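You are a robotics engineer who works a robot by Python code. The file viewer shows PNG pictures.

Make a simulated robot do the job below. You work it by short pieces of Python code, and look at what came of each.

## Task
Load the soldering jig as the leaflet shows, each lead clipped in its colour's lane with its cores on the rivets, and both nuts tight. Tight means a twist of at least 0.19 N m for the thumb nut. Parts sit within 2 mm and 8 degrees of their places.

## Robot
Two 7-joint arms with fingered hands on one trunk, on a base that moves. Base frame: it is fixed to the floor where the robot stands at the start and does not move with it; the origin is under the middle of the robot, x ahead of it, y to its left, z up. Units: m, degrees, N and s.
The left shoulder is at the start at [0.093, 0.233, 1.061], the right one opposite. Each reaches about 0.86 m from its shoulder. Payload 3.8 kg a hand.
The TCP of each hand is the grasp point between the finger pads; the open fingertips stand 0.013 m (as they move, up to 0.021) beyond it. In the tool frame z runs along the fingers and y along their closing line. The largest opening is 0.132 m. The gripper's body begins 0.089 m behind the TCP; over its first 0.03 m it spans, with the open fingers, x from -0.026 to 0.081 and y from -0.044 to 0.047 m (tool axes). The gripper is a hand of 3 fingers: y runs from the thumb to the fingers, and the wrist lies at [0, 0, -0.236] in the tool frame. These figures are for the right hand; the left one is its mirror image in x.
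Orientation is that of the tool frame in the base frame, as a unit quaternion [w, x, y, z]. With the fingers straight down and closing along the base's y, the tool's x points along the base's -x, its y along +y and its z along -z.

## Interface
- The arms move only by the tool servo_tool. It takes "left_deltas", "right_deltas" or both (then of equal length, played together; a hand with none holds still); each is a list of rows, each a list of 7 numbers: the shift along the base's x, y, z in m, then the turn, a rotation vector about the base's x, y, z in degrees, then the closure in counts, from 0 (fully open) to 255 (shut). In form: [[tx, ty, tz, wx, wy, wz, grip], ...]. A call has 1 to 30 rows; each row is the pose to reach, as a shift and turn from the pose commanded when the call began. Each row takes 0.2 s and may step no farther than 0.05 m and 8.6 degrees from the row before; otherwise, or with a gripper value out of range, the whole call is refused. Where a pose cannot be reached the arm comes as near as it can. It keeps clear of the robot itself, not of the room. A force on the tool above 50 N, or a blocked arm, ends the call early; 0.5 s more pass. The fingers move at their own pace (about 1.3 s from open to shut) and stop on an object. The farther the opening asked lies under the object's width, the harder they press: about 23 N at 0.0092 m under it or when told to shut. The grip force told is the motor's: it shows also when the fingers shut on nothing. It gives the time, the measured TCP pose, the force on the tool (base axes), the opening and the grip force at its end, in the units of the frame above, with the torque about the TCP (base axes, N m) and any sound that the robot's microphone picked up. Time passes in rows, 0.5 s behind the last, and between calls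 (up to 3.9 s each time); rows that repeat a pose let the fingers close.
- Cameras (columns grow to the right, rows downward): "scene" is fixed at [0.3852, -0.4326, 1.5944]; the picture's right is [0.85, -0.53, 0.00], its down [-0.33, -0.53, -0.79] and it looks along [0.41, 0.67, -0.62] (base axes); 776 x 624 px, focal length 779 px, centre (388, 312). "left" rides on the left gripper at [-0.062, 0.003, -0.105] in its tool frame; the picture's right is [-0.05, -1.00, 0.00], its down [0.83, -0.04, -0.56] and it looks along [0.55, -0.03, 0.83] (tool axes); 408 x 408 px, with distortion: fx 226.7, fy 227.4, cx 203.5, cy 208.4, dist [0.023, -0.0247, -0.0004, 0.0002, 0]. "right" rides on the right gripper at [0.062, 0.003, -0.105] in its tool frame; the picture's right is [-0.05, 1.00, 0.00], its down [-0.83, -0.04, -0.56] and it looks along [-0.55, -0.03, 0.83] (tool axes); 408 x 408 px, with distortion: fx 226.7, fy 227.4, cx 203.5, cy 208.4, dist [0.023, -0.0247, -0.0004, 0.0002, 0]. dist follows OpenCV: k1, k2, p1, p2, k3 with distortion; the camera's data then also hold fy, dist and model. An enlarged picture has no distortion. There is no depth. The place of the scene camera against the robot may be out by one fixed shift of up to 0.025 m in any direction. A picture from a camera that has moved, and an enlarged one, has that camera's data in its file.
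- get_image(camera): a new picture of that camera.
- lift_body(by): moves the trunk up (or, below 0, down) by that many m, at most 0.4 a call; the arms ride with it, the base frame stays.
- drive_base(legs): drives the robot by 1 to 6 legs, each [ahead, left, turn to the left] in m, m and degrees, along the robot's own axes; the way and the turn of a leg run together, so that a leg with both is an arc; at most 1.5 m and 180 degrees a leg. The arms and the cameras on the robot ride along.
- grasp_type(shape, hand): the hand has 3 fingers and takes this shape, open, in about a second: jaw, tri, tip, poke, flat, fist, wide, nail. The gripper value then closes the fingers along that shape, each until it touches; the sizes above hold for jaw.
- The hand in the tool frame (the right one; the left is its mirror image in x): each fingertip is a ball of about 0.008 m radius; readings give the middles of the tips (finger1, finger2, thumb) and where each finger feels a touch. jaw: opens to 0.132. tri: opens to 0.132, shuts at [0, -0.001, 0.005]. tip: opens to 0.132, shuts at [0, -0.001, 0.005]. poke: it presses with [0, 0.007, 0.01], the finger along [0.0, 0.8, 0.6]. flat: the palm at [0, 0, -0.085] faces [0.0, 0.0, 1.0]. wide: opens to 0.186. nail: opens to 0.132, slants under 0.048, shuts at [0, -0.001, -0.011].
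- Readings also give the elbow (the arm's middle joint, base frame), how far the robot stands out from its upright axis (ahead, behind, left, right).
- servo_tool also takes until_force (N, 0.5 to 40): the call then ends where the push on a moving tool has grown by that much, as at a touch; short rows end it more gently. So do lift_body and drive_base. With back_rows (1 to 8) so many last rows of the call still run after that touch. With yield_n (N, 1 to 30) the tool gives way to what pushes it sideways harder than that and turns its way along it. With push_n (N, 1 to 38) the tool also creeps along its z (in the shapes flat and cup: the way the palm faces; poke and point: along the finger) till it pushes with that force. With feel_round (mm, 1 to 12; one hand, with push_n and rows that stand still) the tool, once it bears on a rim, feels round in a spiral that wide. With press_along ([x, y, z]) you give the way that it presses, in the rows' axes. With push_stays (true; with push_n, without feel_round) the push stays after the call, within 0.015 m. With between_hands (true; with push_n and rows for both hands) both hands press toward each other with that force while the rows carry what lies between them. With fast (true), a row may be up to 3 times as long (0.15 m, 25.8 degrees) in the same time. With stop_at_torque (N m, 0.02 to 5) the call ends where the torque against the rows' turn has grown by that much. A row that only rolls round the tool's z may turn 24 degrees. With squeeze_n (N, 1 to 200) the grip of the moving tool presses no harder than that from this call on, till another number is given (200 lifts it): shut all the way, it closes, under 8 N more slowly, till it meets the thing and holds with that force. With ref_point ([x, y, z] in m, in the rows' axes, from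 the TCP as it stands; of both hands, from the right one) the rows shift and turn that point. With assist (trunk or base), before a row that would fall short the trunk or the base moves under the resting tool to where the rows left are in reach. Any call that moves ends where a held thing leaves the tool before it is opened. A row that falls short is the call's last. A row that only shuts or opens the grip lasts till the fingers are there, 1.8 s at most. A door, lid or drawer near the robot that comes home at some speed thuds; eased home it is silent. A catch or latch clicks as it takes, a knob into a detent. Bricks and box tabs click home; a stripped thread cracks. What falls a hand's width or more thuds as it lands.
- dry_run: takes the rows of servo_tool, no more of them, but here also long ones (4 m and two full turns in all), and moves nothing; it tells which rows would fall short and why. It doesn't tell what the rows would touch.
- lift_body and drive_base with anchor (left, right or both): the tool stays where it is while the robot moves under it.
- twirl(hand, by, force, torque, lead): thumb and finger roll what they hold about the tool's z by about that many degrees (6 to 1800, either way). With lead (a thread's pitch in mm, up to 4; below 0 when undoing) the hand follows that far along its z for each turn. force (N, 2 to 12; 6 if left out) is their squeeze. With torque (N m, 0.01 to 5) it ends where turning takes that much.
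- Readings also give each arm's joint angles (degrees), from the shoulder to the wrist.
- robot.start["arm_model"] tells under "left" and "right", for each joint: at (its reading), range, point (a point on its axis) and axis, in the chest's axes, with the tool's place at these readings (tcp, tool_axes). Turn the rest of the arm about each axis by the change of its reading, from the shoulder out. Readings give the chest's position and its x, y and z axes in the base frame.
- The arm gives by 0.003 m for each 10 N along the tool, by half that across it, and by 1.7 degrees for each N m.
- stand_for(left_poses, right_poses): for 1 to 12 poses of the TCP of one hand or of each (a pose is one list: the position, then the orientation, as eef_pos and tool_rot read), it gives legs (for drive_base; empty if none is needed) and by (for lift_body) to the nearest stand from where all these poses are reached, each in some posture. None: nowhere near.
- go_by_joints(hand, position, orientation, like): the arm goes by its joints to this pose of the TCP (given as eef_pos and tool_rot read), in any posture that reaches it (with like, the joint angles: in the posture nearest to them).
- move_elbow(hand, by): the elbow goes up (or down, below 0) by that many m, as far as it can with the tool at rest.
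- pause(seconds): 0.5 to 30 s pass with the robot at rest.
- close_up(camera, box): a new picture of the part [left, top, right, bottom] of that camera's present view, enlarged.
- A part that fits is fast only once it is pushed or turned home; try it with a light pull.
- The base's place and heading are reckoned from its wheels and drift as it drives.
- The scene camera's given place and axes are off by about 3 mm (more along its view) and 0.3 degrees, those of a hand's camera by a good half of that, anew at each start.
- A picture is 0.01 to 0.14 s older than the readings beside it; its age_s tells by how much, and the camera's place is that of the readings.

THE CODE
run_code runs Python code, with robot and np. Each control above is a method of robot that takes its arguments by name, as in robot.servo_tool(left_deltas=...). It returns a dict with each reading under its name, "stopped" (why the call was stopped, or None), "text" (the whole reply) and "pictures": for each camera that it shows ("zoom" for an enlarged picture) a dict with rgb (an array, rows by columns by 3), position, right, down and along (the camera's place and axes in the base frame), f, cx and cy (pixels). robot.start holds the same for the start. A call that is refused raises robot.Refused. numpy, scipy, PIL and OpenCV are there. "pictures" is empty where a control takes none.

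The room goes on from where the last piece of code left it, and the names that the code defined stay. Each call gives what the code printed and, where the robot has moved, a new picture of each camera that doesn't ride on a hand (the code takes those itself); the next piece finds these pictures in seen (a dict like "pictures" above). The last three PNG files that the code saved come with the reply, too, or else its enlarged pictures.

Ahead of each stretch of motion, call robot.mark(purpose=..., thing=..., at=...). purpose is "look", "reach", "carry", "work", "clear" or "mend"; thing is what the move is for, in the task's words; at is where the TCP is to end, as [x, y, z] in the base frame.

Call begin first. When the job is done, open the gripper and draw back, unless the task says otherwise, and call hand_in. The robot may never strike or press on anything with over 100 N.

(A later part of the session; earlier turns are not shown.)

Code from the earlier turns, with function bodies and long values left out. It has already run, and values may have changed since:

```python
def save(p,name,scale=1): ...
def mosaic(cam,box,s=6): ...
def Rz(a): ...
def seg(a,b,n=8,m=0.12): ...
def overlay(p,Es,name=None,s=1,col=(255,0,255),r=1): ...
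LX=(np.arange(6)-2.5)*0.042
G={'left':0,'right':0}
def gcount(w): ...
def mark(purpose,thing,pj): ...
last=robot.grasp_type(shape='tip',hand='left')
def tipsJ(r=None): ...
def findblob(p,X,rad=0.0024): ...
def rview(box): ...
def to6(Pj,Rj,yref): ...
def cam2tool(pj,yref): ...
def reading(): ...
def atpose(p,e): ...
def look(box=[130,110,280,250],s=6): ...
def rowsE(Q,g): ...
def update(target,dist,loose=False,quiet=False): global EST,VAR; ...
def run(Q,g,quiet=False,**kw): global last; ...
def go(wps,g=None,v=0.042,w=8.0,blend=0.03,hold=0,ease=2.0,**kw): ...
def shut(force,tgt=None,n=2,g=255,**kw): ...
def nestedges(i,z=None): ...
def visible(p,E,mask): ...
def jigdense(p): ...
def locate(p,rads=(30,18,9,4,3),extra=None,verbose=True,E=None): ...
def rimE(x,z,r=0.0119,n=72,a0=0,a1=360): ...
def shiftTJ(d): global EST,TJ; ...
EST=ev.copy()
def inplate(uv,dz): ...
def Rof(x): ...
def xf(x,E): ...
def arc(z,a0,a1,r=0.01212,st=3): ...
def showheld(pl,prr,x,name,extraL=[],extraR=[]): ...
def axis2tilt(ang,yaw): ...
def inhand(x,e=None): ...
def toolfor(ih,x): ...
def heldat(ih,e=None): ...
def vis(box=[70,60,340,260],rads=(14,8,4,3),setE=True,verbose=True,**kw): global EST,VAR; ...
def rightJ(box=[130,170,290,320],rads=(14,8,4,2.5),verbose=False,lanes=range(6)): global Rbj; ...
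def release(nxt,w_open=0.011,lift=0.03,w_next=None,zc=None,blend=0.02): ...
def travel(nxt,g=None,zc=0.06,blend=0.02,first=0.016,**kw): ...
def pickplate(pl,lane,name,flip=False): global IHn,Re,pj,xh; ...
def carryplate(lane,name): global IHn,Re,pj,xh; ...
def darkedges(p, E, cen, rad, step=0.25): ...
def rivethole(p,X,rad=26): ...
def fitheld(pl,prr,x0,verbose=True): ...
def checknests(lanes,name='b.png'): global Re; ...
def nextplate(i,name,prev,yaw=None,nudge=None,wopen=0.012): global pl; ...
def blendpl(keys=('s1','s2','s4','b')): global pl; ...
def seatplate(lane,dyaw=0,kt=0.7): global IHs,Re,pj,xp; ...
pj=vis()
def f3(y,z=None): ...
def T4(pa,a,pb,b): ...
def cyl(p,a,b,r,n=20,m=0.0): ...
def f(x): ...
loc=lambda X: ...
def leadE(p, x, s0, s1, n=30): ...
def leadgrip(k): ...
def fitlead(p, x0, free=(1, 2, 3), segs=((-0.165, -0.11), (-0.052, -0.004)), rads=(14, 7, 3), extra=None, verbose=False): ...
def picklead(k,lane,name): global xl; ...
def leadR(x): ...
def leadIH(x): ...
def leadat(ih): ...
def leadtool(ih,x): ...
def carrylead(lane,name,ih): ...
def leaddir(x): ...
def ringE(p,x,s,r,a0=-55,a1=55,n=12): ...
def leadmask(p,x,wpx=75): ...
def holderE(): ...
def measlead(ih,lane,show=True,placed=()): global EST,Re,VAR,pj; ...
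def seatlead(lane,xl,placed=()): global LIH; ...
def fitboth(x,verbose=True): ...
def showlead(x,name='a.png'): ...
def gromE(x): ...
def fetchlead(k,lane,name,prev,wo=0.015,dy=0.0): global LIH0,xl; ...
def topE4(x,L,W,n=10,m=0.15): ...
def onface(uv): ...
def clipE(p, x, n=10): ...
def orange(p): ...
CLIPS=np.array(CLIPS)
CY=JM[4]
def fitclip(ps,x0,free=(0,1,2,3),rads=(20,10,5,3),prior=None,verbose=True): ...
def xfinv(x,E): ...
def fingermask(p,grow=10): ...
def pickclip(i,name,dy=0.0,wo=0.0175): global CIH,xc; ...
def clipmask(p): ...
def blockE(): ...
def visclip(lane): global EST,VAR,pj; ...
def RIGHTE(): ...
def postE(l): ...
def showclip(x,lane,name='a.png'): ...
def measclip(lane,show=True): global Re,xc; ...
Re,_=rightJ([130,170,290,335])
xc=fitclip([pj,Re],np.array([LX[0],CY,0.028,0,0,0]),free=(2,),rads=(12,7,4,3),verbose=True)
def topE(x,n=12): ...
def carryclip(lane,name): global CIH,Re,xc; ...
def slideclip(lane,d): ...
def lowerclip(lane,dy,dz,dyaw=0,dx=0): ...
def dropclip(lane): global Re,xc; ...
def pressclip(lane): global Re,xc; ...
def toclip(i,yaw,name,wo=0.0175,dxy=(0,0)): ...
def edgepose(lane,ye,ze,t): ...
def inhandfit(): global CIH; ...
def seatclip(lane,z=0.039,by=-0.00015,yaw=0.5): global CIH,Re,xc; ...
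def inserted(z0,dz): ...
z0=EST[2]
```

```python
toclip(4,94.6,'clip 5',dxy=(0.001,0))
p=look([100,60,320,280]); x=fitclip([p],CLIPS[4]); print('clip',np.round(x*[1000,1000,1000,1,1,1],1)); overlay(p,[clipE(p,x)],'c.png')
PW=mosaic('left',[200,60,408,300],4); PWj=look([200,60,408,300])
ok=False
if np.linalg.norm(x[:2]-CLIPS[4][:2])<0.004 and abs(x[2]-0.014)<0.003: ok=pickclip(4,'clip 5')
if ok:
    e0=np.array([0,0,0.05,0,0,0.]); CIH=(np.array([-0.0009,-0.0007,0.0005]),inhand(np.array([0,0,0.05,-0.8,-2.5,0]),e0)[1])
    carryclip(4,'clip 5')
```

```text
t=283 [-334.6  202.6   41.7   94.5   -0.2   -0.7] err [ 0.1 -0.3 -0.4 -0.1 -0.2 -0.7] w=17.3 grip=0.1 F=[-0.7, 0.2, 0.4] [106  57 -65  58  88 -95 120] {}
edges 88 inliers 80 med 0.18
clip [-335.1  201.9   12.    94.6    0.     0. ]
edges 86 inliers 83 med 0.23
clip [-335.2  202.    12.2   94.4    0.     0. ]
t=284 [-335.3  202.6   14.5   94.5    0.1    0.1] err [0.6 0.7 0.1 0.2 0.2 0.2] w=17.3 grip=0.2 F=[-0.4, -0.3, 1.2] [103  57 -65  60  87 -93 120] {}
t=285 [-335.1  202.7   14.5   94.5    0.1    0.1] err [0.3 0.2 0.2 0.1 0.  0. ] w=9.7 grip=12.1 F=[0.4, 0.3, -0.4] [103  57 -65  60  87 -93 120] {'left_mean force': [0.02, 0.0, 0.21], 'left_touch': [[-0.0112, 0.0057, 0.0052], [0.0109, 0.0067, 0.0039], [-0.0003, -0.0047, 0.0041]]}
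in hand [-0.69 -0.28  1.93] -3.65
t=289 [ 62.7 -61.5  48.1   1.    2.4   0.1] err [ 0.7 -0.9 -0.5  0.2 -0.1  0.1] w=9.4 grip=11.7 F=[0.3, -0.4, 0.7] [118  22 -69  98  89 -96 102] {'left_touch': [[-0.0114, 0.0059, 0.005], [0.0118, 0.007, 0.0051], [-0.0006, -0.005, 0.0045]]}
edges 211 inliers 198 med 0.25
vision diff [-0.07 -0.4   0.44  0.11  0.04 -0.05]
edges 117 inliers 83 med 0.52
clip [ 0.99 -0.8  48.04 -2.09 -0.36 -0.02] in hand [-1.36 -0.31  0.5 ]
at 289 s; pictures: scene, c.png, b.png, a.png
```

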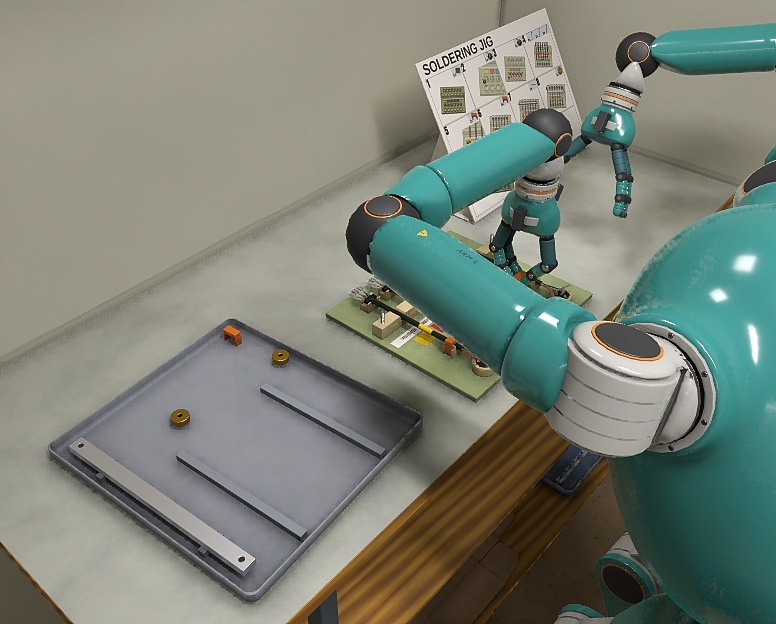

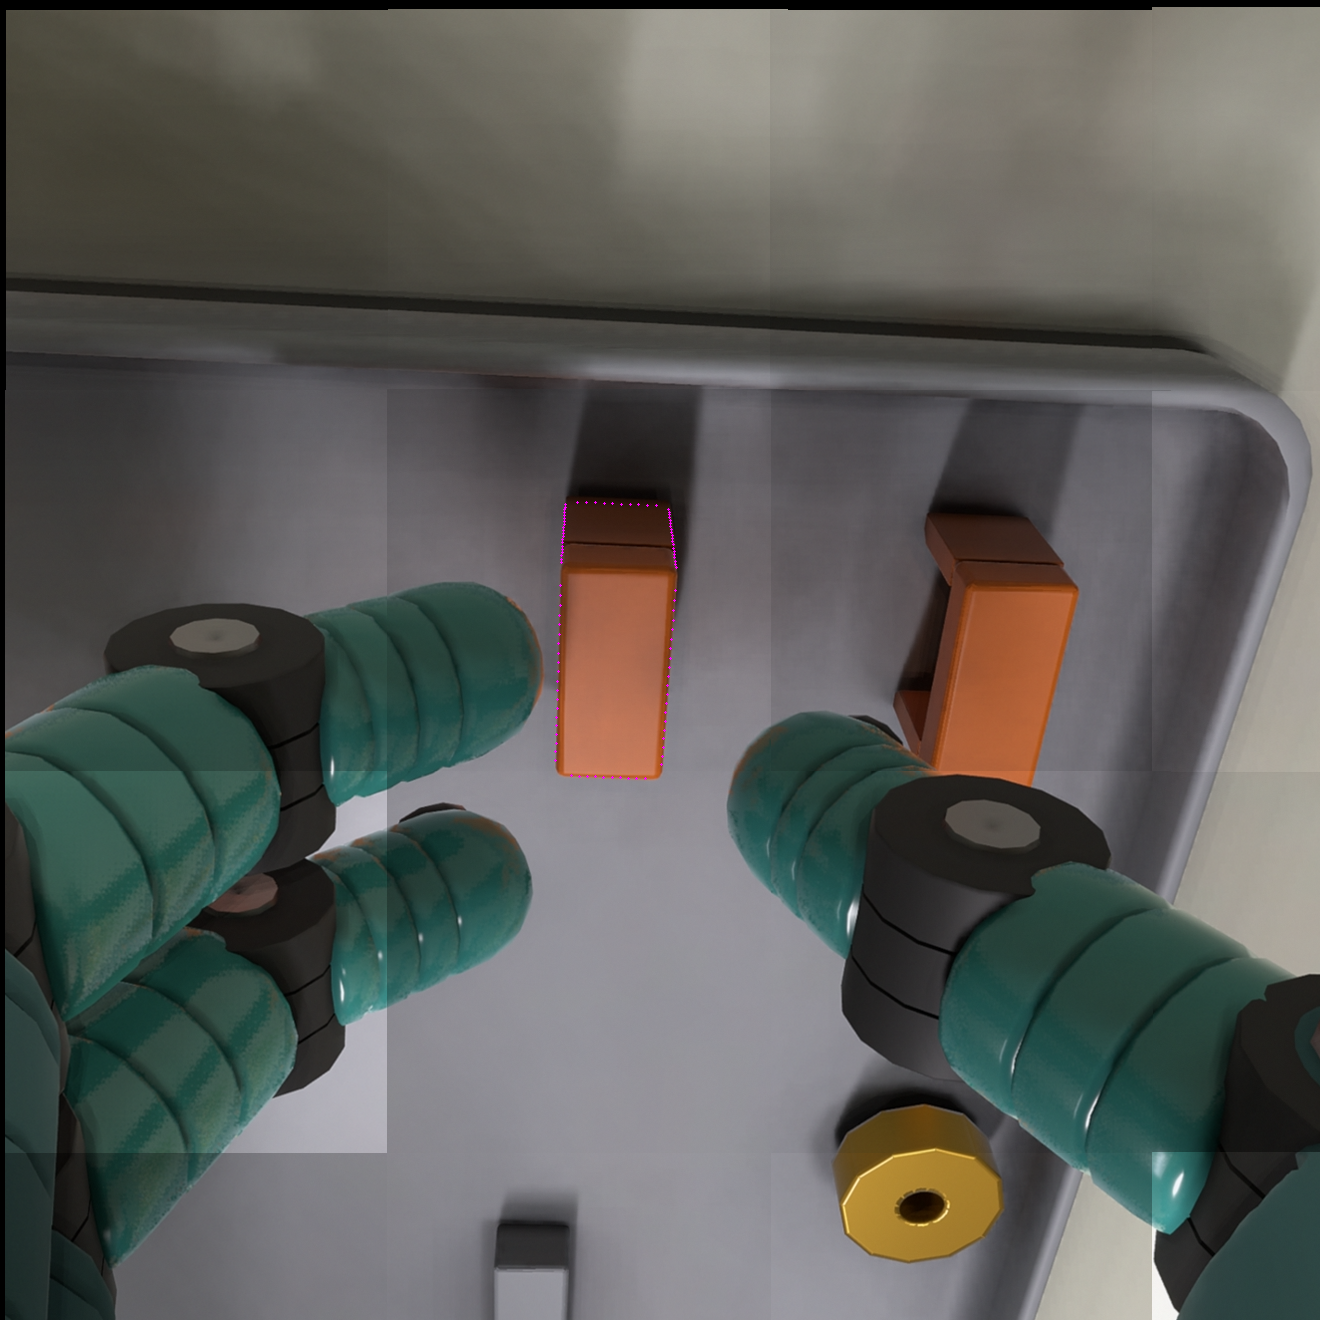

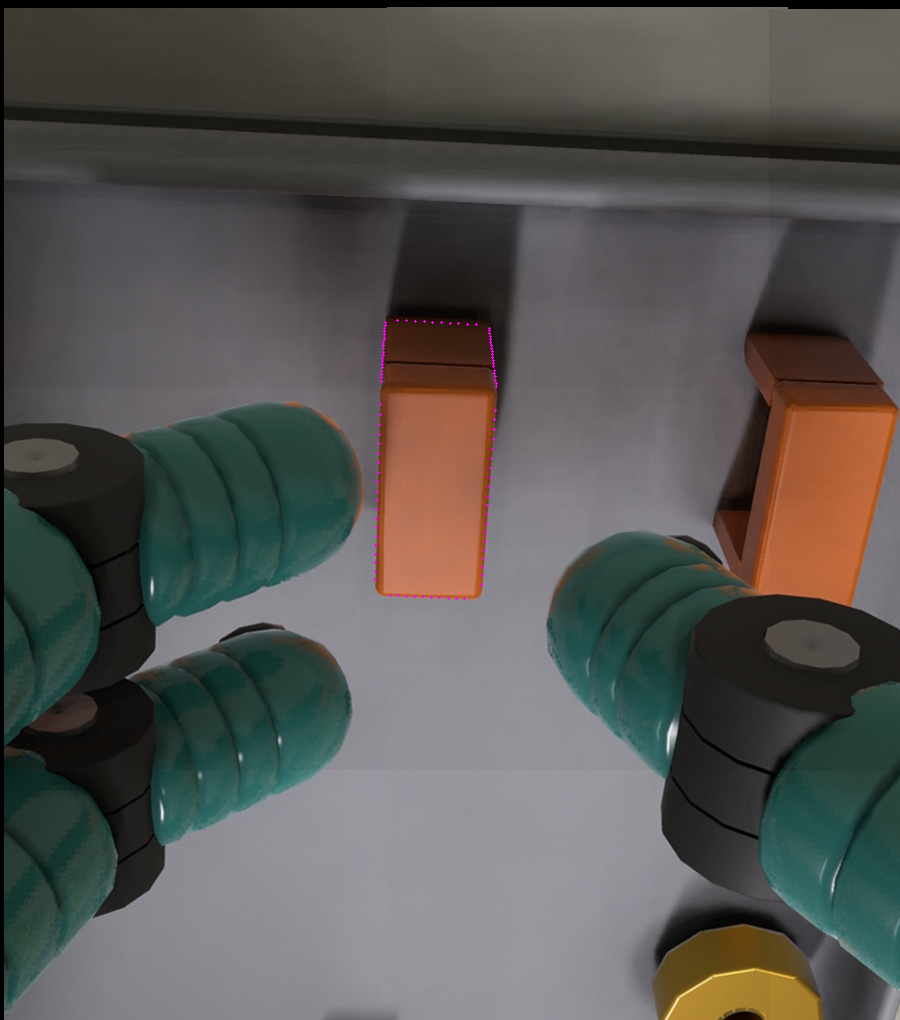

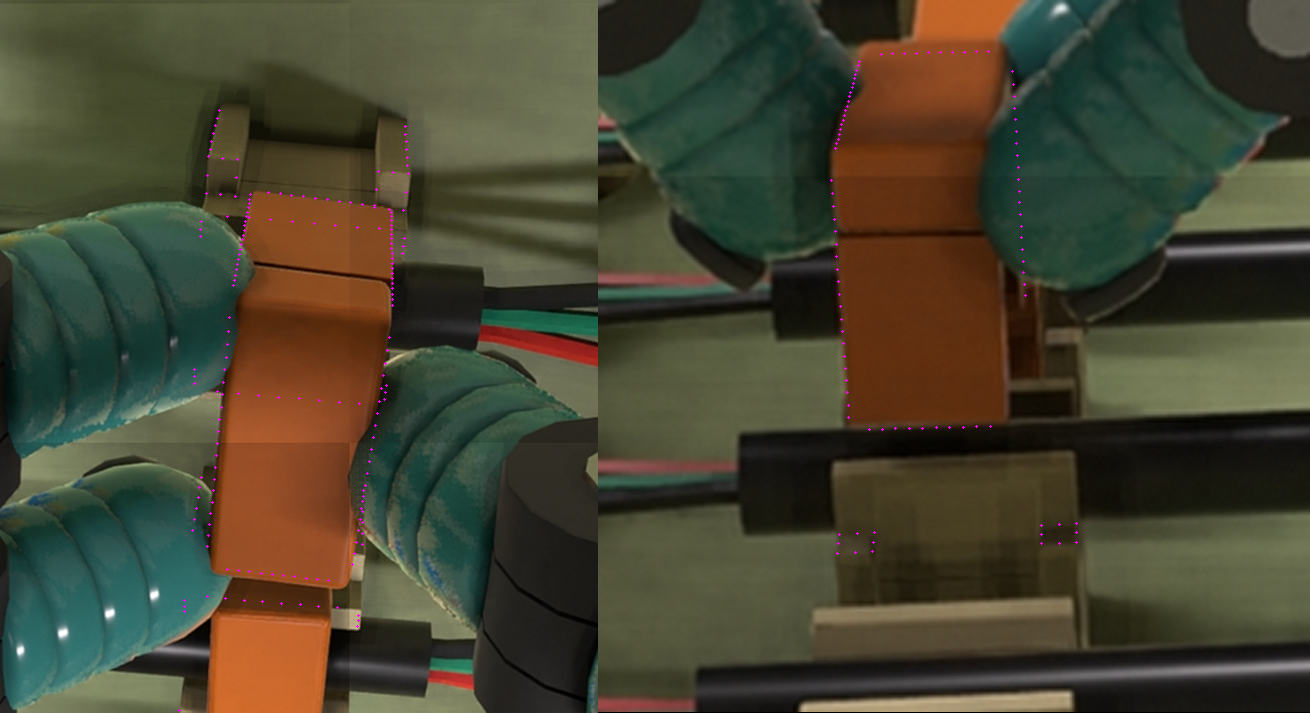

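```python
xc[0]-=0.0003
foot=seatclip(4,by=-0.00045,yaw=0.6)
```

```text
t=290 [ 61.9 -61.7  39.5   3.7   2.9   0.2] err [ 0.  -0.5  0.1 -0.2  0.3  0. ] w=7.9 grip=12.3 F=[0.3, -0.5, 0.3] [117  22 -70  98  88 -96 105] {'left_touch': [[-0.0111, 0.0048, 0.0049], [0.0099, 0.0066, 0.0051], [0.0001, -0.0061, 0.0036]]}
edges 204 inliers 189 med 0.25
vision diff [-0.81  0.39 -0.05  0.02  0.24 -0.12]
clip [-0.25 -0.75 38.95  0.33  1.9  -0.11] foot [-0.21 -0.03 17.16]
at 291 s; pictures: scene, a.png
```

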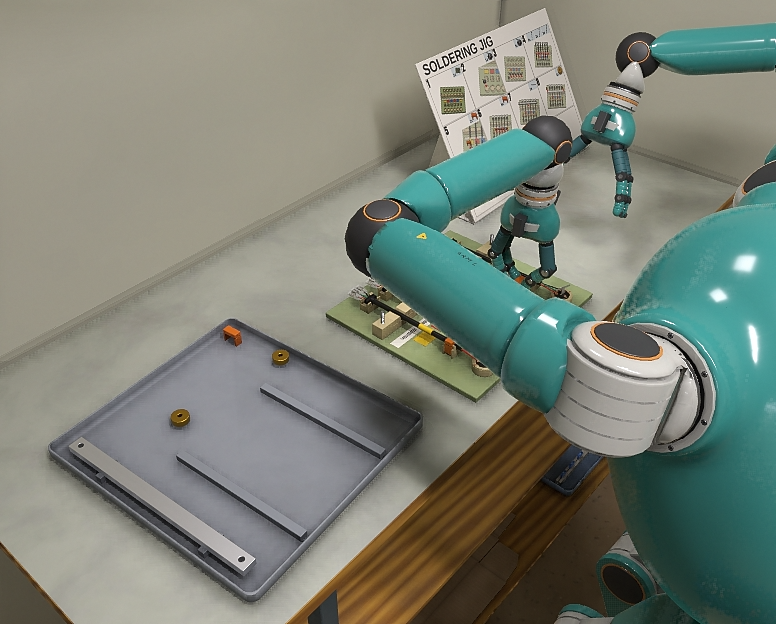

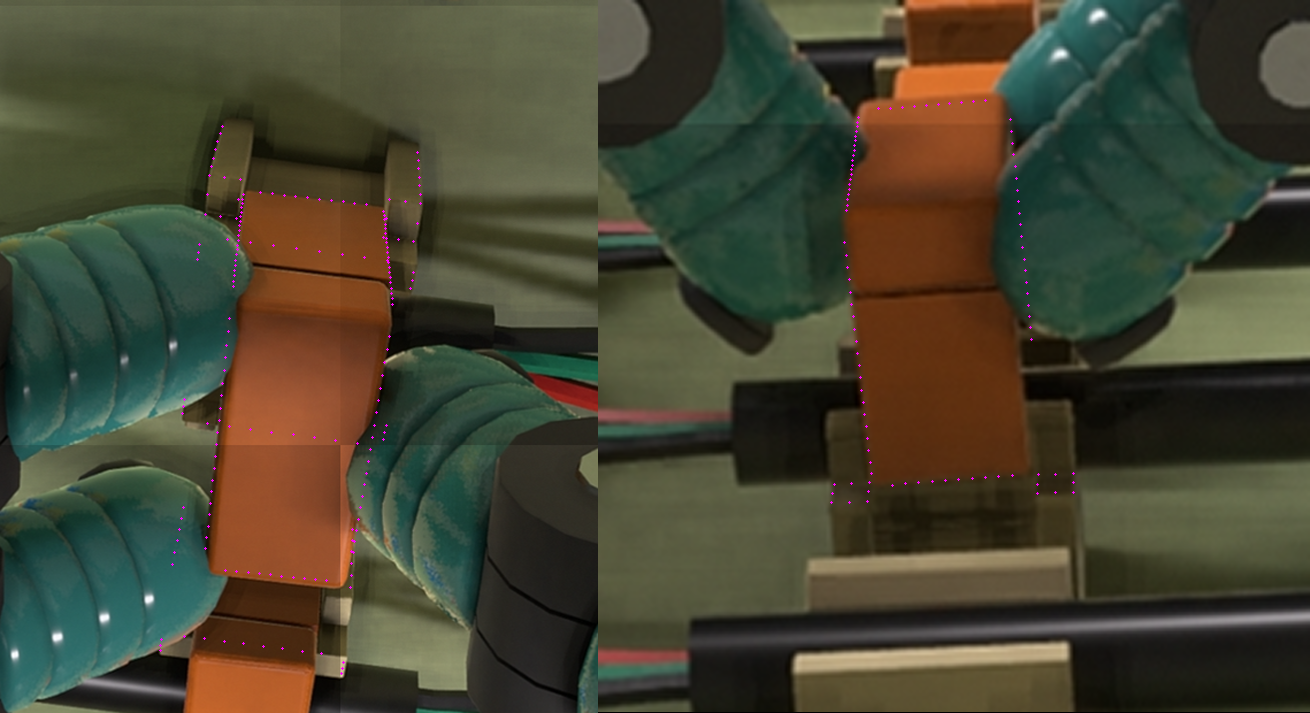

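```python
def lowerclip(lane,d,dz):
    a=EST+d; b=a+[0,0,dz,0,0,0]
    mark('carry','clip %d'%(lane+1),b)
    run(np.vstack([a+(b-a)*s for s in (0.03,0.15,0.35,0.6,0.85,1)]),G['left'])
    return measclip(lane)
z0=EST[2]; foot=lowerclip(4,np.array([0.0001,0,0,0.3,-0.6,0]),-0.0036)
if inserted(z0,-0.0036) and last['left_force'][2]<2:
    if dropclip(4): pressclip(4)
```

```text
t=292 [ 61.2 -61.2  36.    3.9   2.5   0.1] err [-0.4  0.4  0.7 -0.4 -0.3  0.2] w=7.8 grip=11.6 F=[-1.0, 0.1, -0.4] [117  22 -70  98  88 -96 105] {'left_touch': [[-0.0107, 0.0053, 0.0054], [0.0098, 0.0064, 0.0056], [-0.0002, -0.0066, 0.0036]]}
edges 192 inliers 184 med 0.25
vision diff [ 0.06 -0.04  0.46 -0.18 -0.03  0.01]
clip [-0.28 -0.73 35.71  0.55  0.72 -0.05] foot [-0.26 -0.46 13.91]
inserted True 0.54 [-1.0, 0.1, -0.4]
t=294 [ 62.9 -61.8  45.7  -0.   -0.1  -0. ] err [-0.4  0.6  1.1 -0.1 -0.3 -0.1] w=15.1 grip=0.2 F=[0.3, 0.3, 0.3] [118  22 -69  96  92 -96  99] {}
edges 213 inliers 193 med 0.29
vision diff [ 0.22  0.06  0.07  0.1  -0.13 -0.27]
edges 84 inliers 51 med 0.58
[ 0.   -0.42 28.7   0.52  0.    0.  ]
heard snap [-1.0, -0.3, 13.2] False
edges 199 inliers 185 med 0.3
vision diff [-0.15 -0.23 -0.84  0.08  0.08 -0.21]
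[ 63.2 -61.2  40.3]
at 296 s; pictures: scene, a.png, b.png
```

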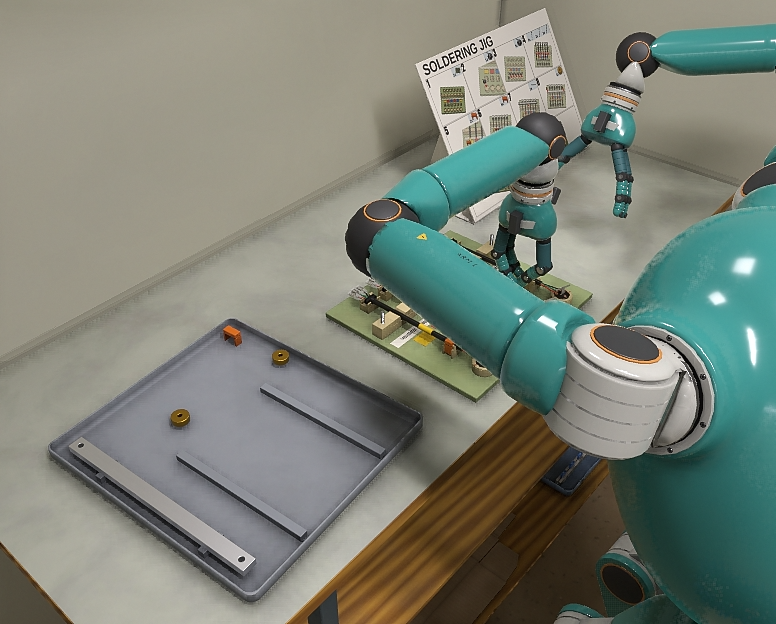

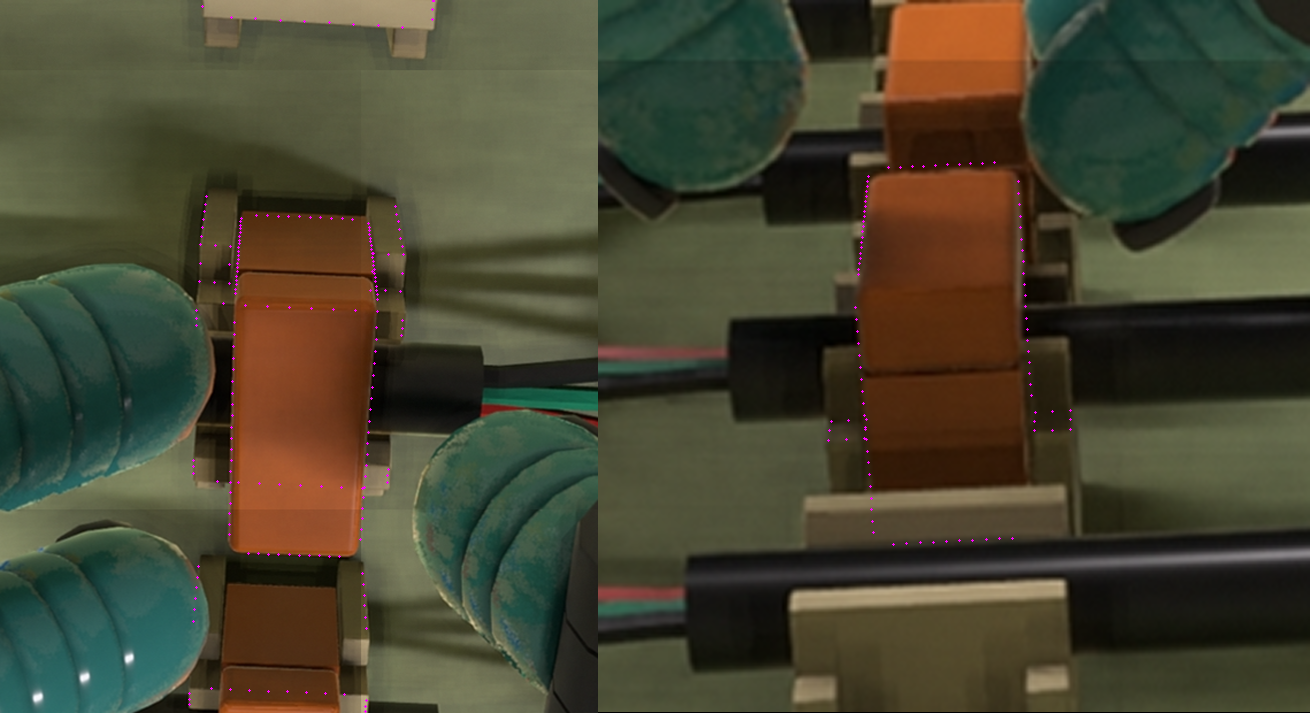

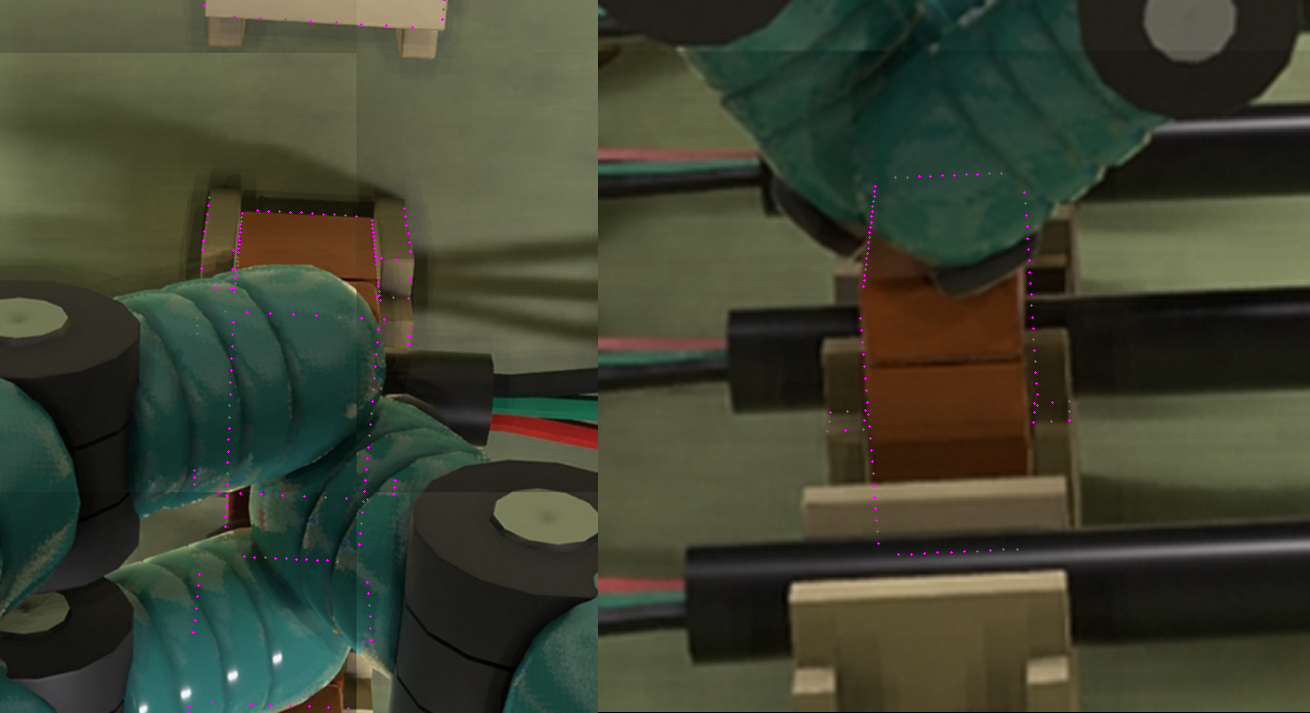

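```python
x5=fitclip([PWj],np.r_[CLIPS[5][:2],0.0122,CLIPS[5][3:]],free=(0,1,3)); print(np.round(x5*[1000,1000,1000,1,1,1],1))
R5=Rz(x5[3]-90); E=[]
for d,z in [(0.024,0.0065),(0.028,0.0065),(0.024,-0.009)]:
    E.append(seg(tuple(np.r_[x5[:2],z]+R5@[d,-0.1,0]),tuple(np.r_[x5[:2],z]+R5@[d,0.015,0]),50,0))
c=dict(PWj); overlay(c,[clipE(c,x5)]+E,'a.png',r=1)
```

```text
edges 52 inliers 47 med 0.27
[-292.9  205.8   12.2   94.5    0.     0. ]
at 296 s; pictures: a.png
```

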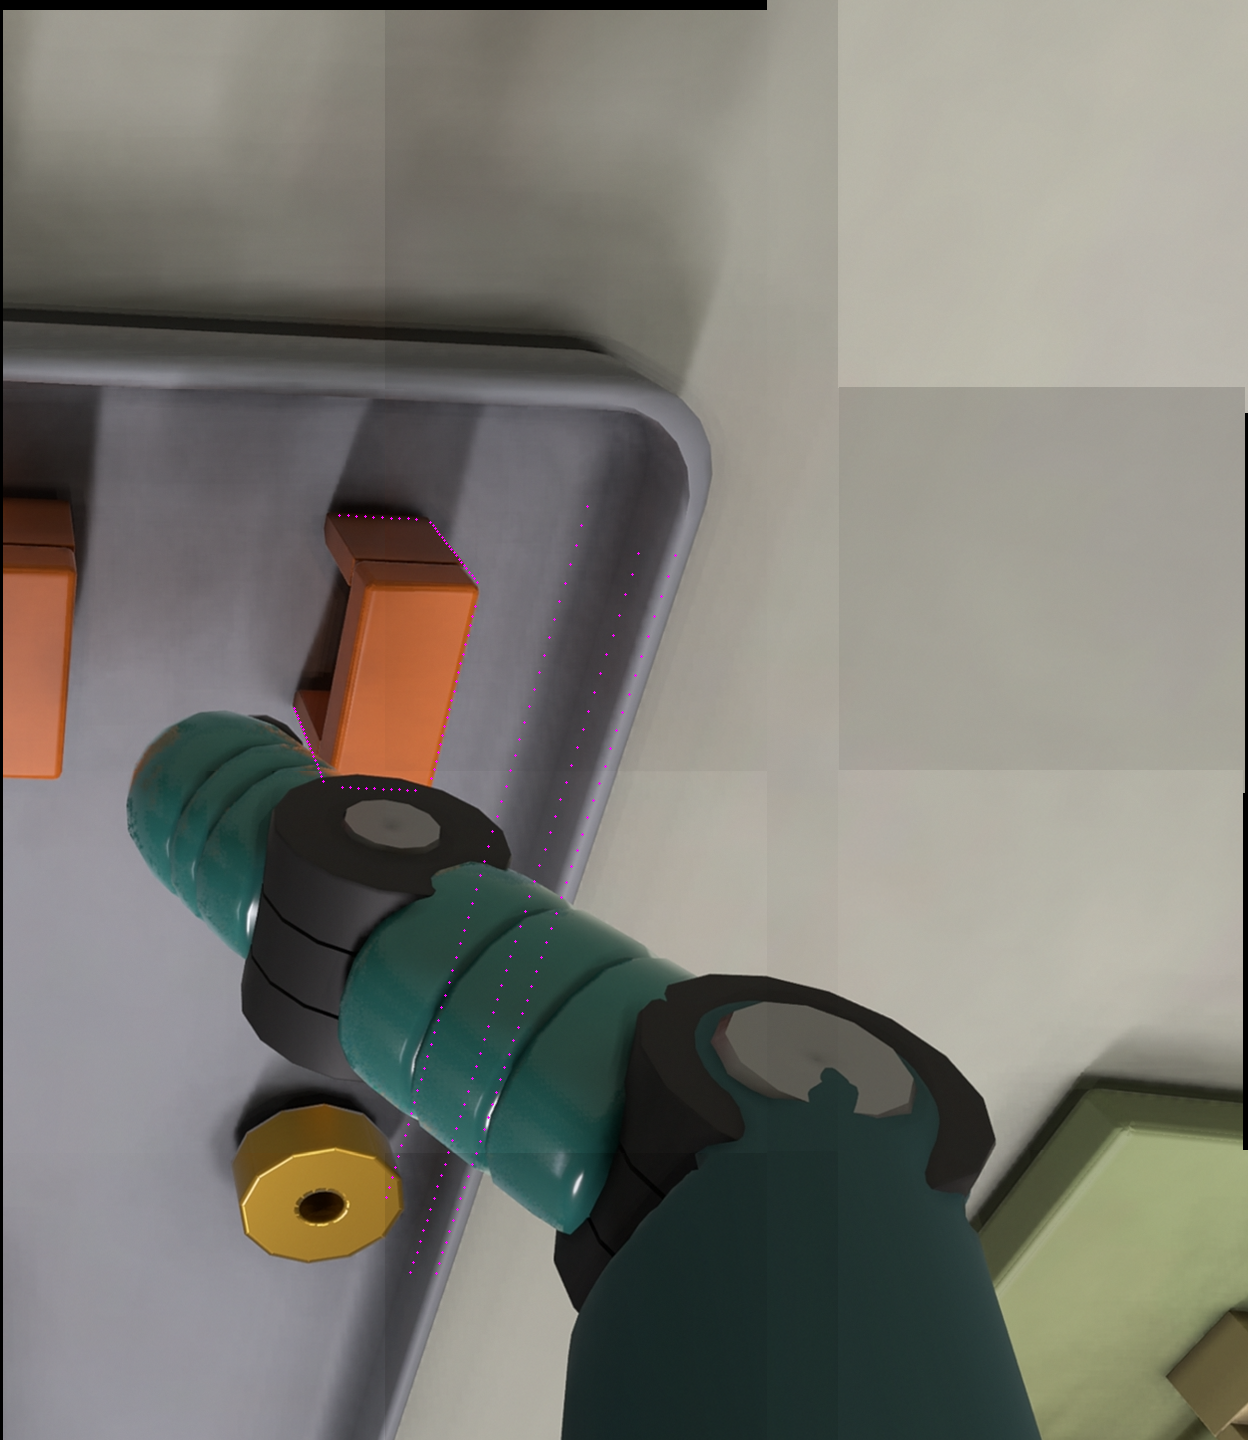

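```python
CLIPS[5]=x5.copy()
toclip(5,94.5,'clip 6',wo=0.016,dxy=(-0.0008,0.001))
p=look([100,60,320,280]); x=fitclip([p],CLIPS[5]); print('clip',np.round(x*[1000,1000,1000,1,1,1],1)); overlay(p,[clipE(p,x)],'a.png')
PN2=look([130,200,300,330]); save(PN2,'b.png')
```

```text
t=300 [-294.   207.    40.8   94.2   -0.4   -0.3] err [-0.4  0.3 -1.3 -0.4 -0.5 -0.3] w=16.9 grip=0.0 F=[-0.6, 0.6, -0.6] [108  52 -66  57  88 -96 123] {}
edges 92 inliers 82 med 0.18
clip [-292.5  206.2   12.3   94.6    0.     0. ]
at 300 s; pictures: scene, a.png, b.png
```

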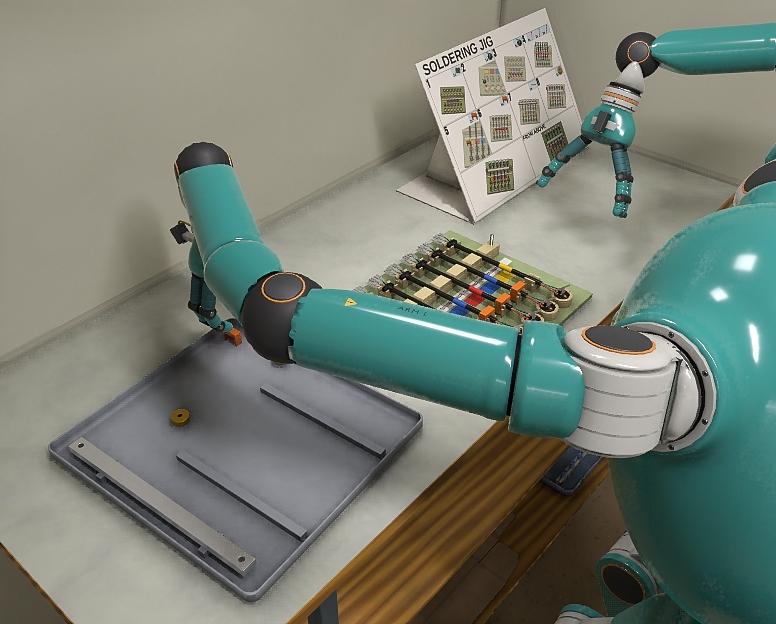

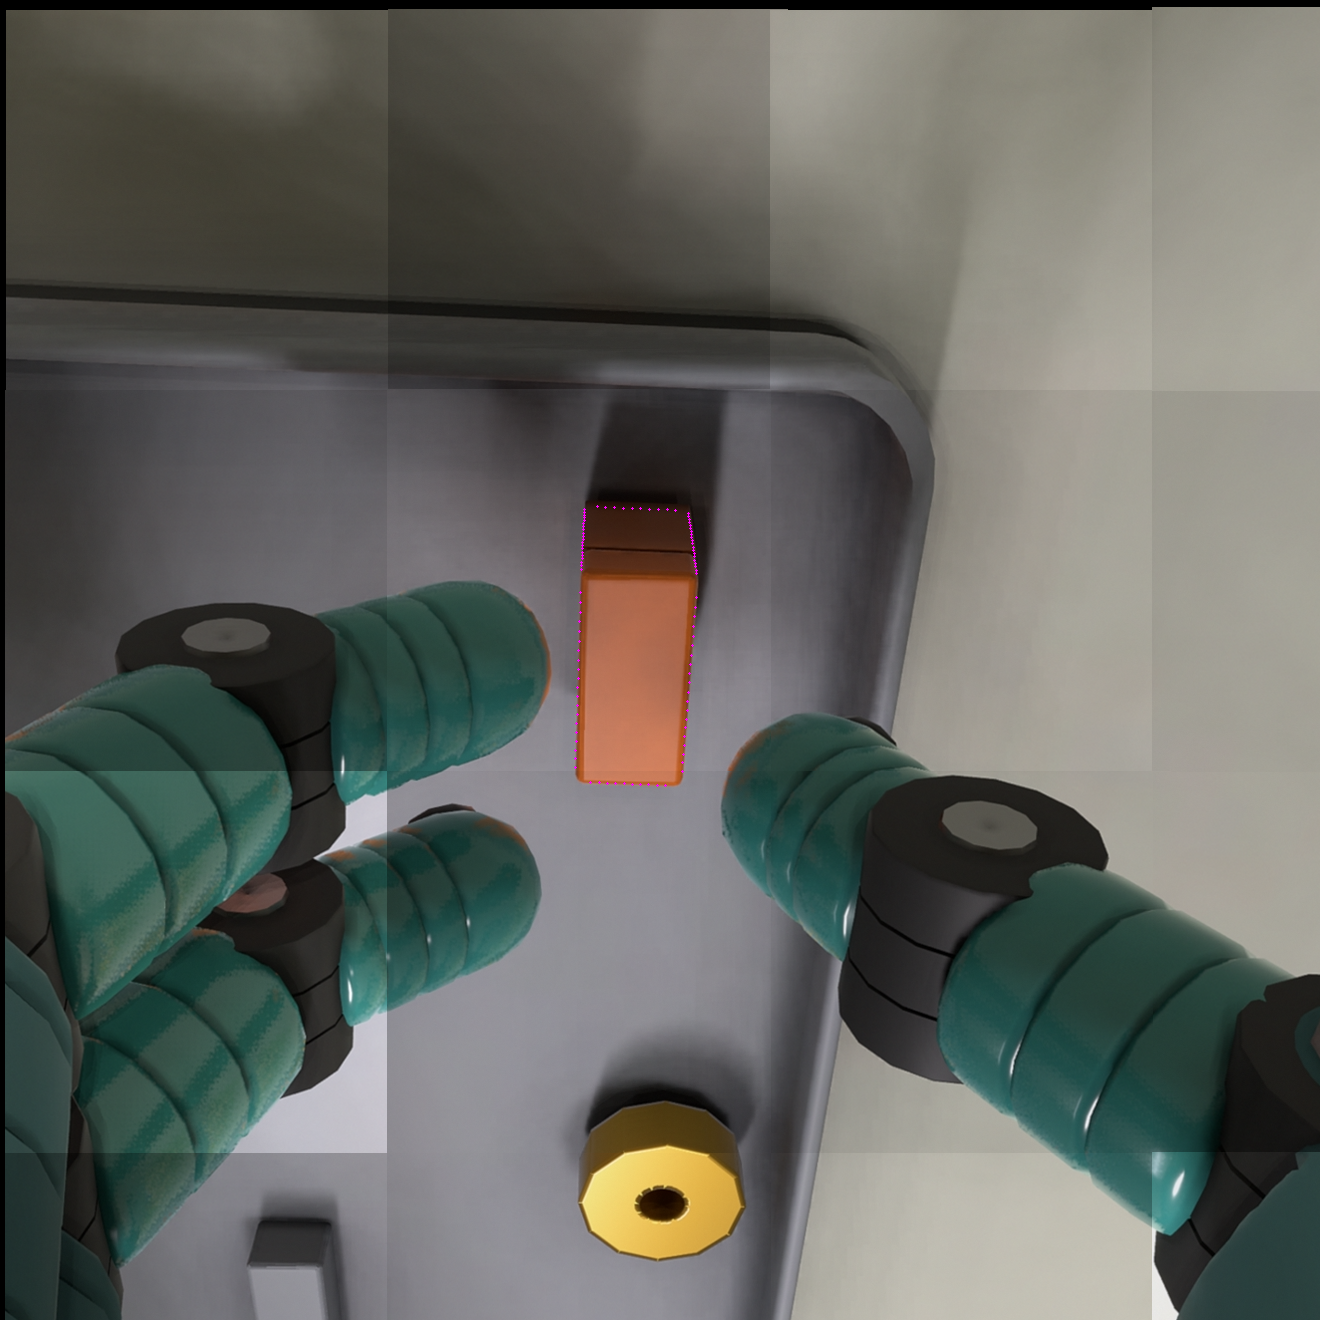

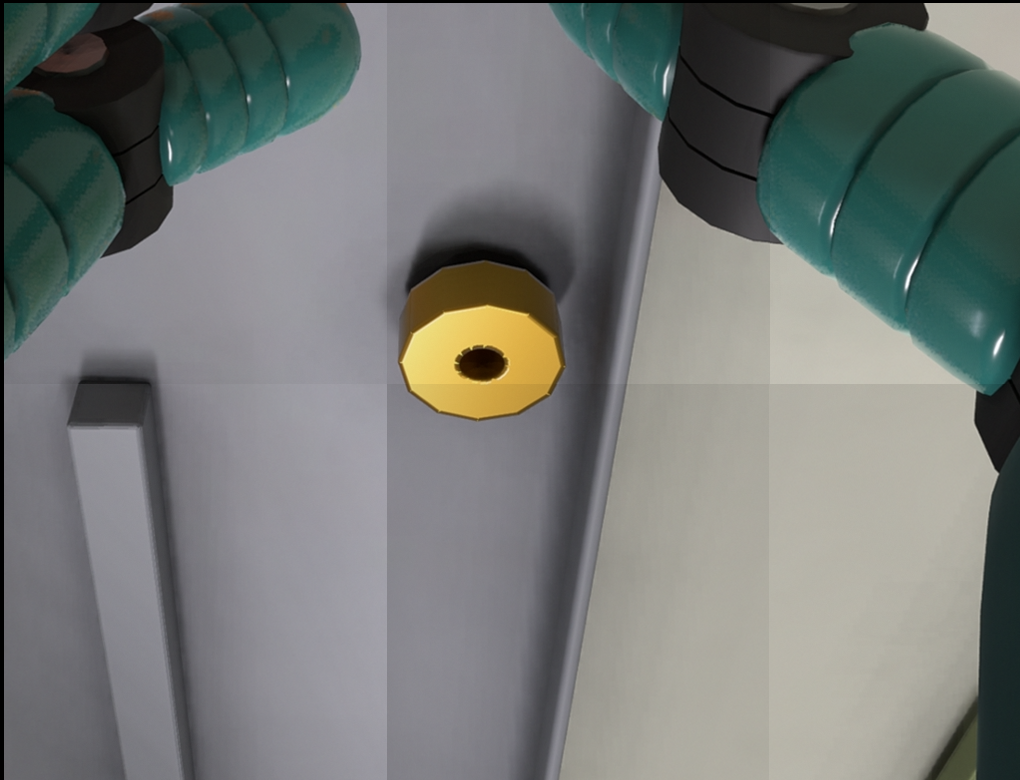

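```python
xq=x.copy(); yaw=xq[3]
tgt=np.r_[np.r_[xq[:2],0.0152]+Rz(yaw)@[0.0007,0.0009,0],yaw,0,0]; mark('reach','clip 6',tgt)
go([tgt+[0,0,0.012,0,0,0],tgt],gcount(0.016),v=0.009)
ok=abs(last['left_force'][2])<2.5
if ok:
    shut(12); tz=[t[2] for t in last.get('left_touch',[]) if t is not None]; ok=last['left_grasp_force']>10 and len(tz)==3 and np.mean(tz)<0.0062
    p=look([150,120,260,260]); x=fitclip([p],np.r_[EST[:2],EST[2]-0.001,EST[3],-2.3,0],free=(0,1,3),verbose=False); CIH=inhand(x); print(np.round(CIH[0]*1000,2),x[3]-EST[3]); overlay(p,[clipE(p,x)],'b.png')
if ok: carryclip(5,'clip 6')
```

```text
t=301 [-293.3  206.6   15.8   94.5   -0.1    0. ] err [ 0.3 -0.6  1.2 -0.1 -0.1  0. ] w=16.9 grip=0.0 F=[-0.1, -1.3, -0.7] [107  53 -69  59  89 -92 124] {}
t=302 [-293.3  206.5   16.    94.5   -0.1    0. ] err [ 0.2 -0.2  0.6 -0.  -0.   0. ] w=9.2 grip=12.1 F=[0.1, 0.0, 0.0] [107  53 -69  59  89 -92 124] {'left_mean force': [-0.02, 0.1, -0.01], 'left_touch': [[-0.0111, 0.0053, 0.0051], [0.0112, 0.0069, 0.0037], [-0.0002, -0.0057, 0.0042]]}
[-1.3  -0.85  1.  ] -4.812663547572171
t=306 [103.9 -60.8  48.5   5.3  -0.3  -2.3] err [ 0.3 -0.1 -0.5  0.5 -0.3 -0.1] w=9.2 grip=11.7 F=[-0.7, 0.6, 1.0] [119  16 -68  89  90 -94 103] {'left_touch': [[-0.0107, 0.0051, 0.0049], [0.0107, 0.0059, 0.0036], [-0.0001, -0.0064, 0.0039]]}
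edges 99 inliers 87 med 0.24
vision diff [-0.18 -0.52  0.49  0.1   0.12 -0.07]
edges 117 inliers 89 med 0.34
clip [ 0.94 -0.56 47.47  2.53 -3.18 -0.19] in hand [-2.12 -0.85  1.56]
at 306 s; pictures: scene, b.png, a.png
```

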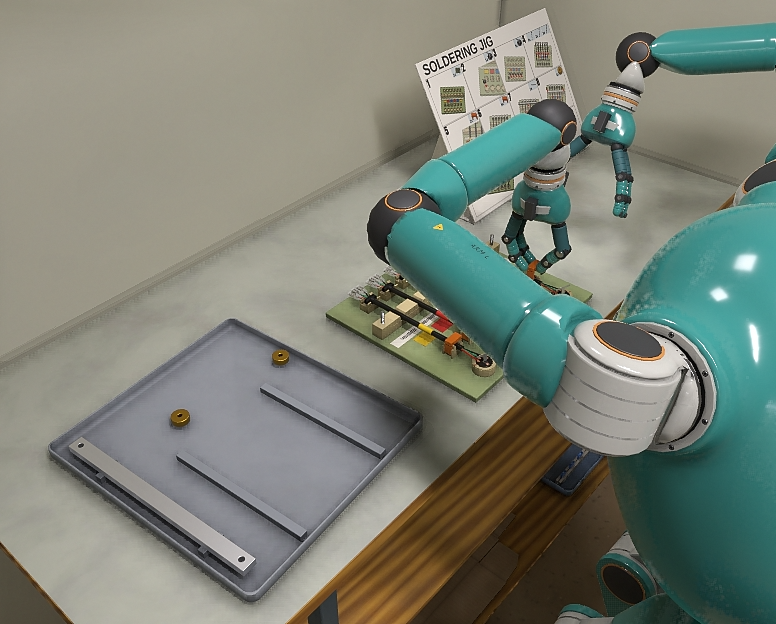

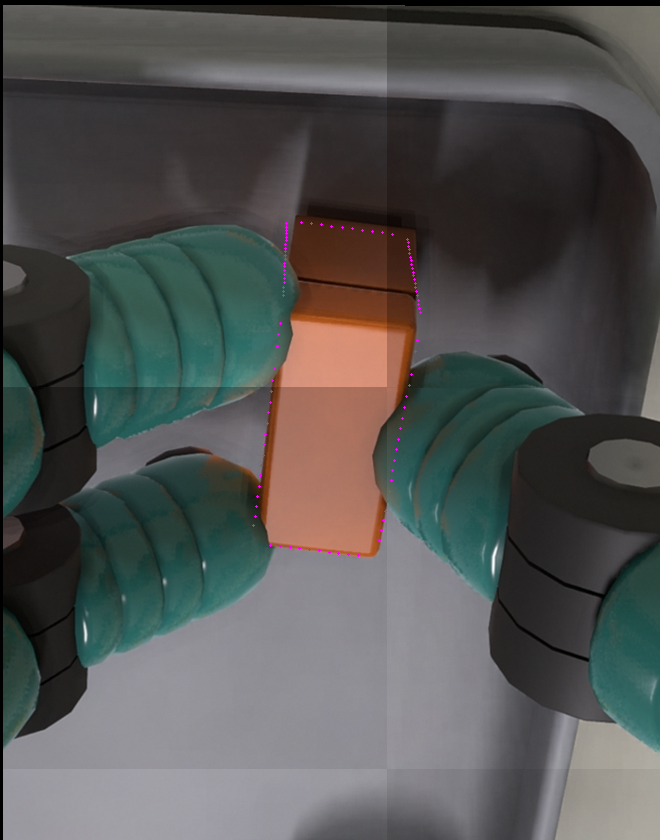

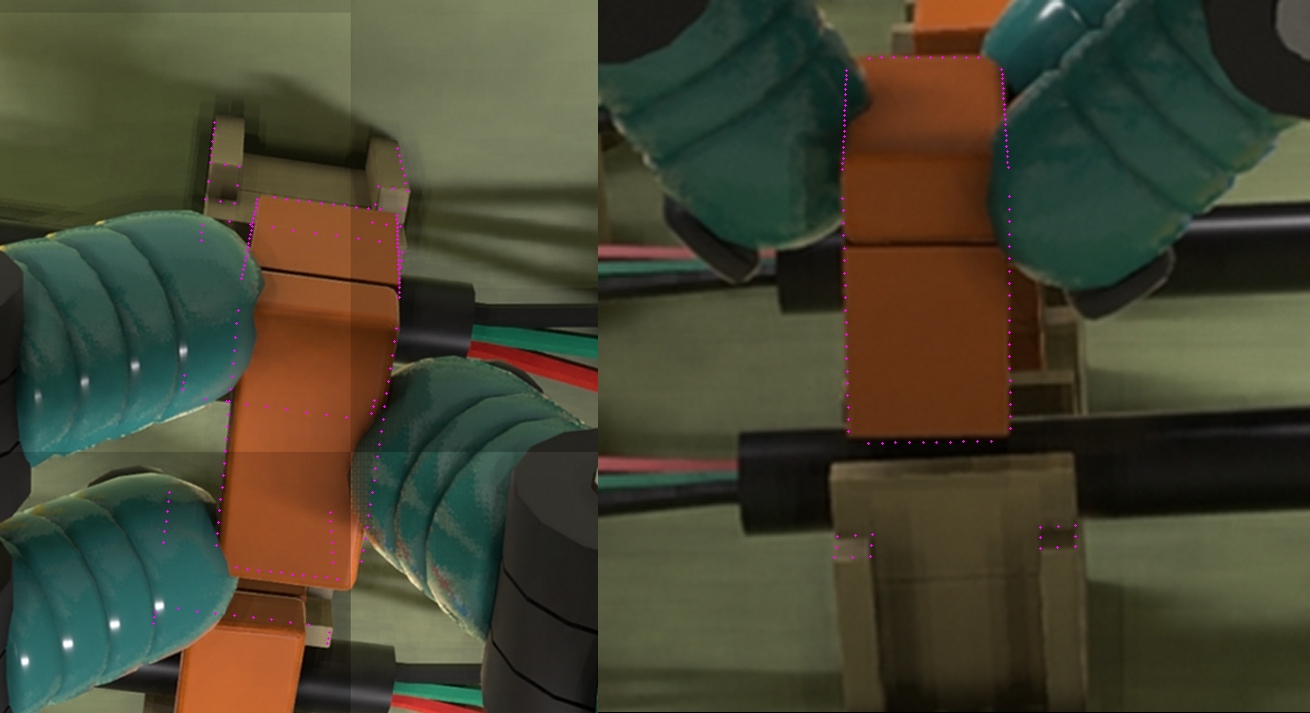

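```python
x0=xc.copy(); x0[5]=-2.3; x0[0]-=0.0006
xc=fitclip([pj,Re],x0,free=range(5),rads=(7,4,3),prior=[.002,.002,.002,1,2]); print(np.round((xc-[LX[5],CY,0,0,0,0])*[1000,1000,1000,1,1,1],2)); showclip(xc,5,'b.png')
CIH=inhand(xc); print(np.round(CIH[0]*1000,2))
go([toolfor(CIH,(LX[5],CY-0.00045,0.0445,0.6)),toolfor(CIH,(LX[5],CY-0.00045,0.039,0.6))],v=0.0025,w=1.2,blend=0.002)
foot=measclip(5)
```

```text
edges 114 inliers 87 med 0.42
[ 0.11 -0.64 46.92  1.89 -2.73 -2.3 ]
[-1.26 -0.85  2.08]
t=308 [103.8 -61.1  40.9   4.    2.6  -0.1] err [ 0.8  0.5 -1.7 -0.  -0.   0.4] w=9.2 grip=12.2 F=[-0.6, 0.5, -1.0] [120  15 -70  89  88 -95 103] {'left_touch': [[-0.011, 0.0047, 0.0053], [0.0108, 0.0073, 0.0041], [-0.0001, -0.0059, 0.0039]]}
edges 87 inliers 80 med 0.21
vision diff [-0.22  0.24 -0.38  0.09  0.17  0.18]
clip [ 0.09 -0.13 38.9   1.18 -0.16  0.28] foot [-0.02 -0.2  17.1 ]
at 308 s; pictures: scene, b.png, a.png
```

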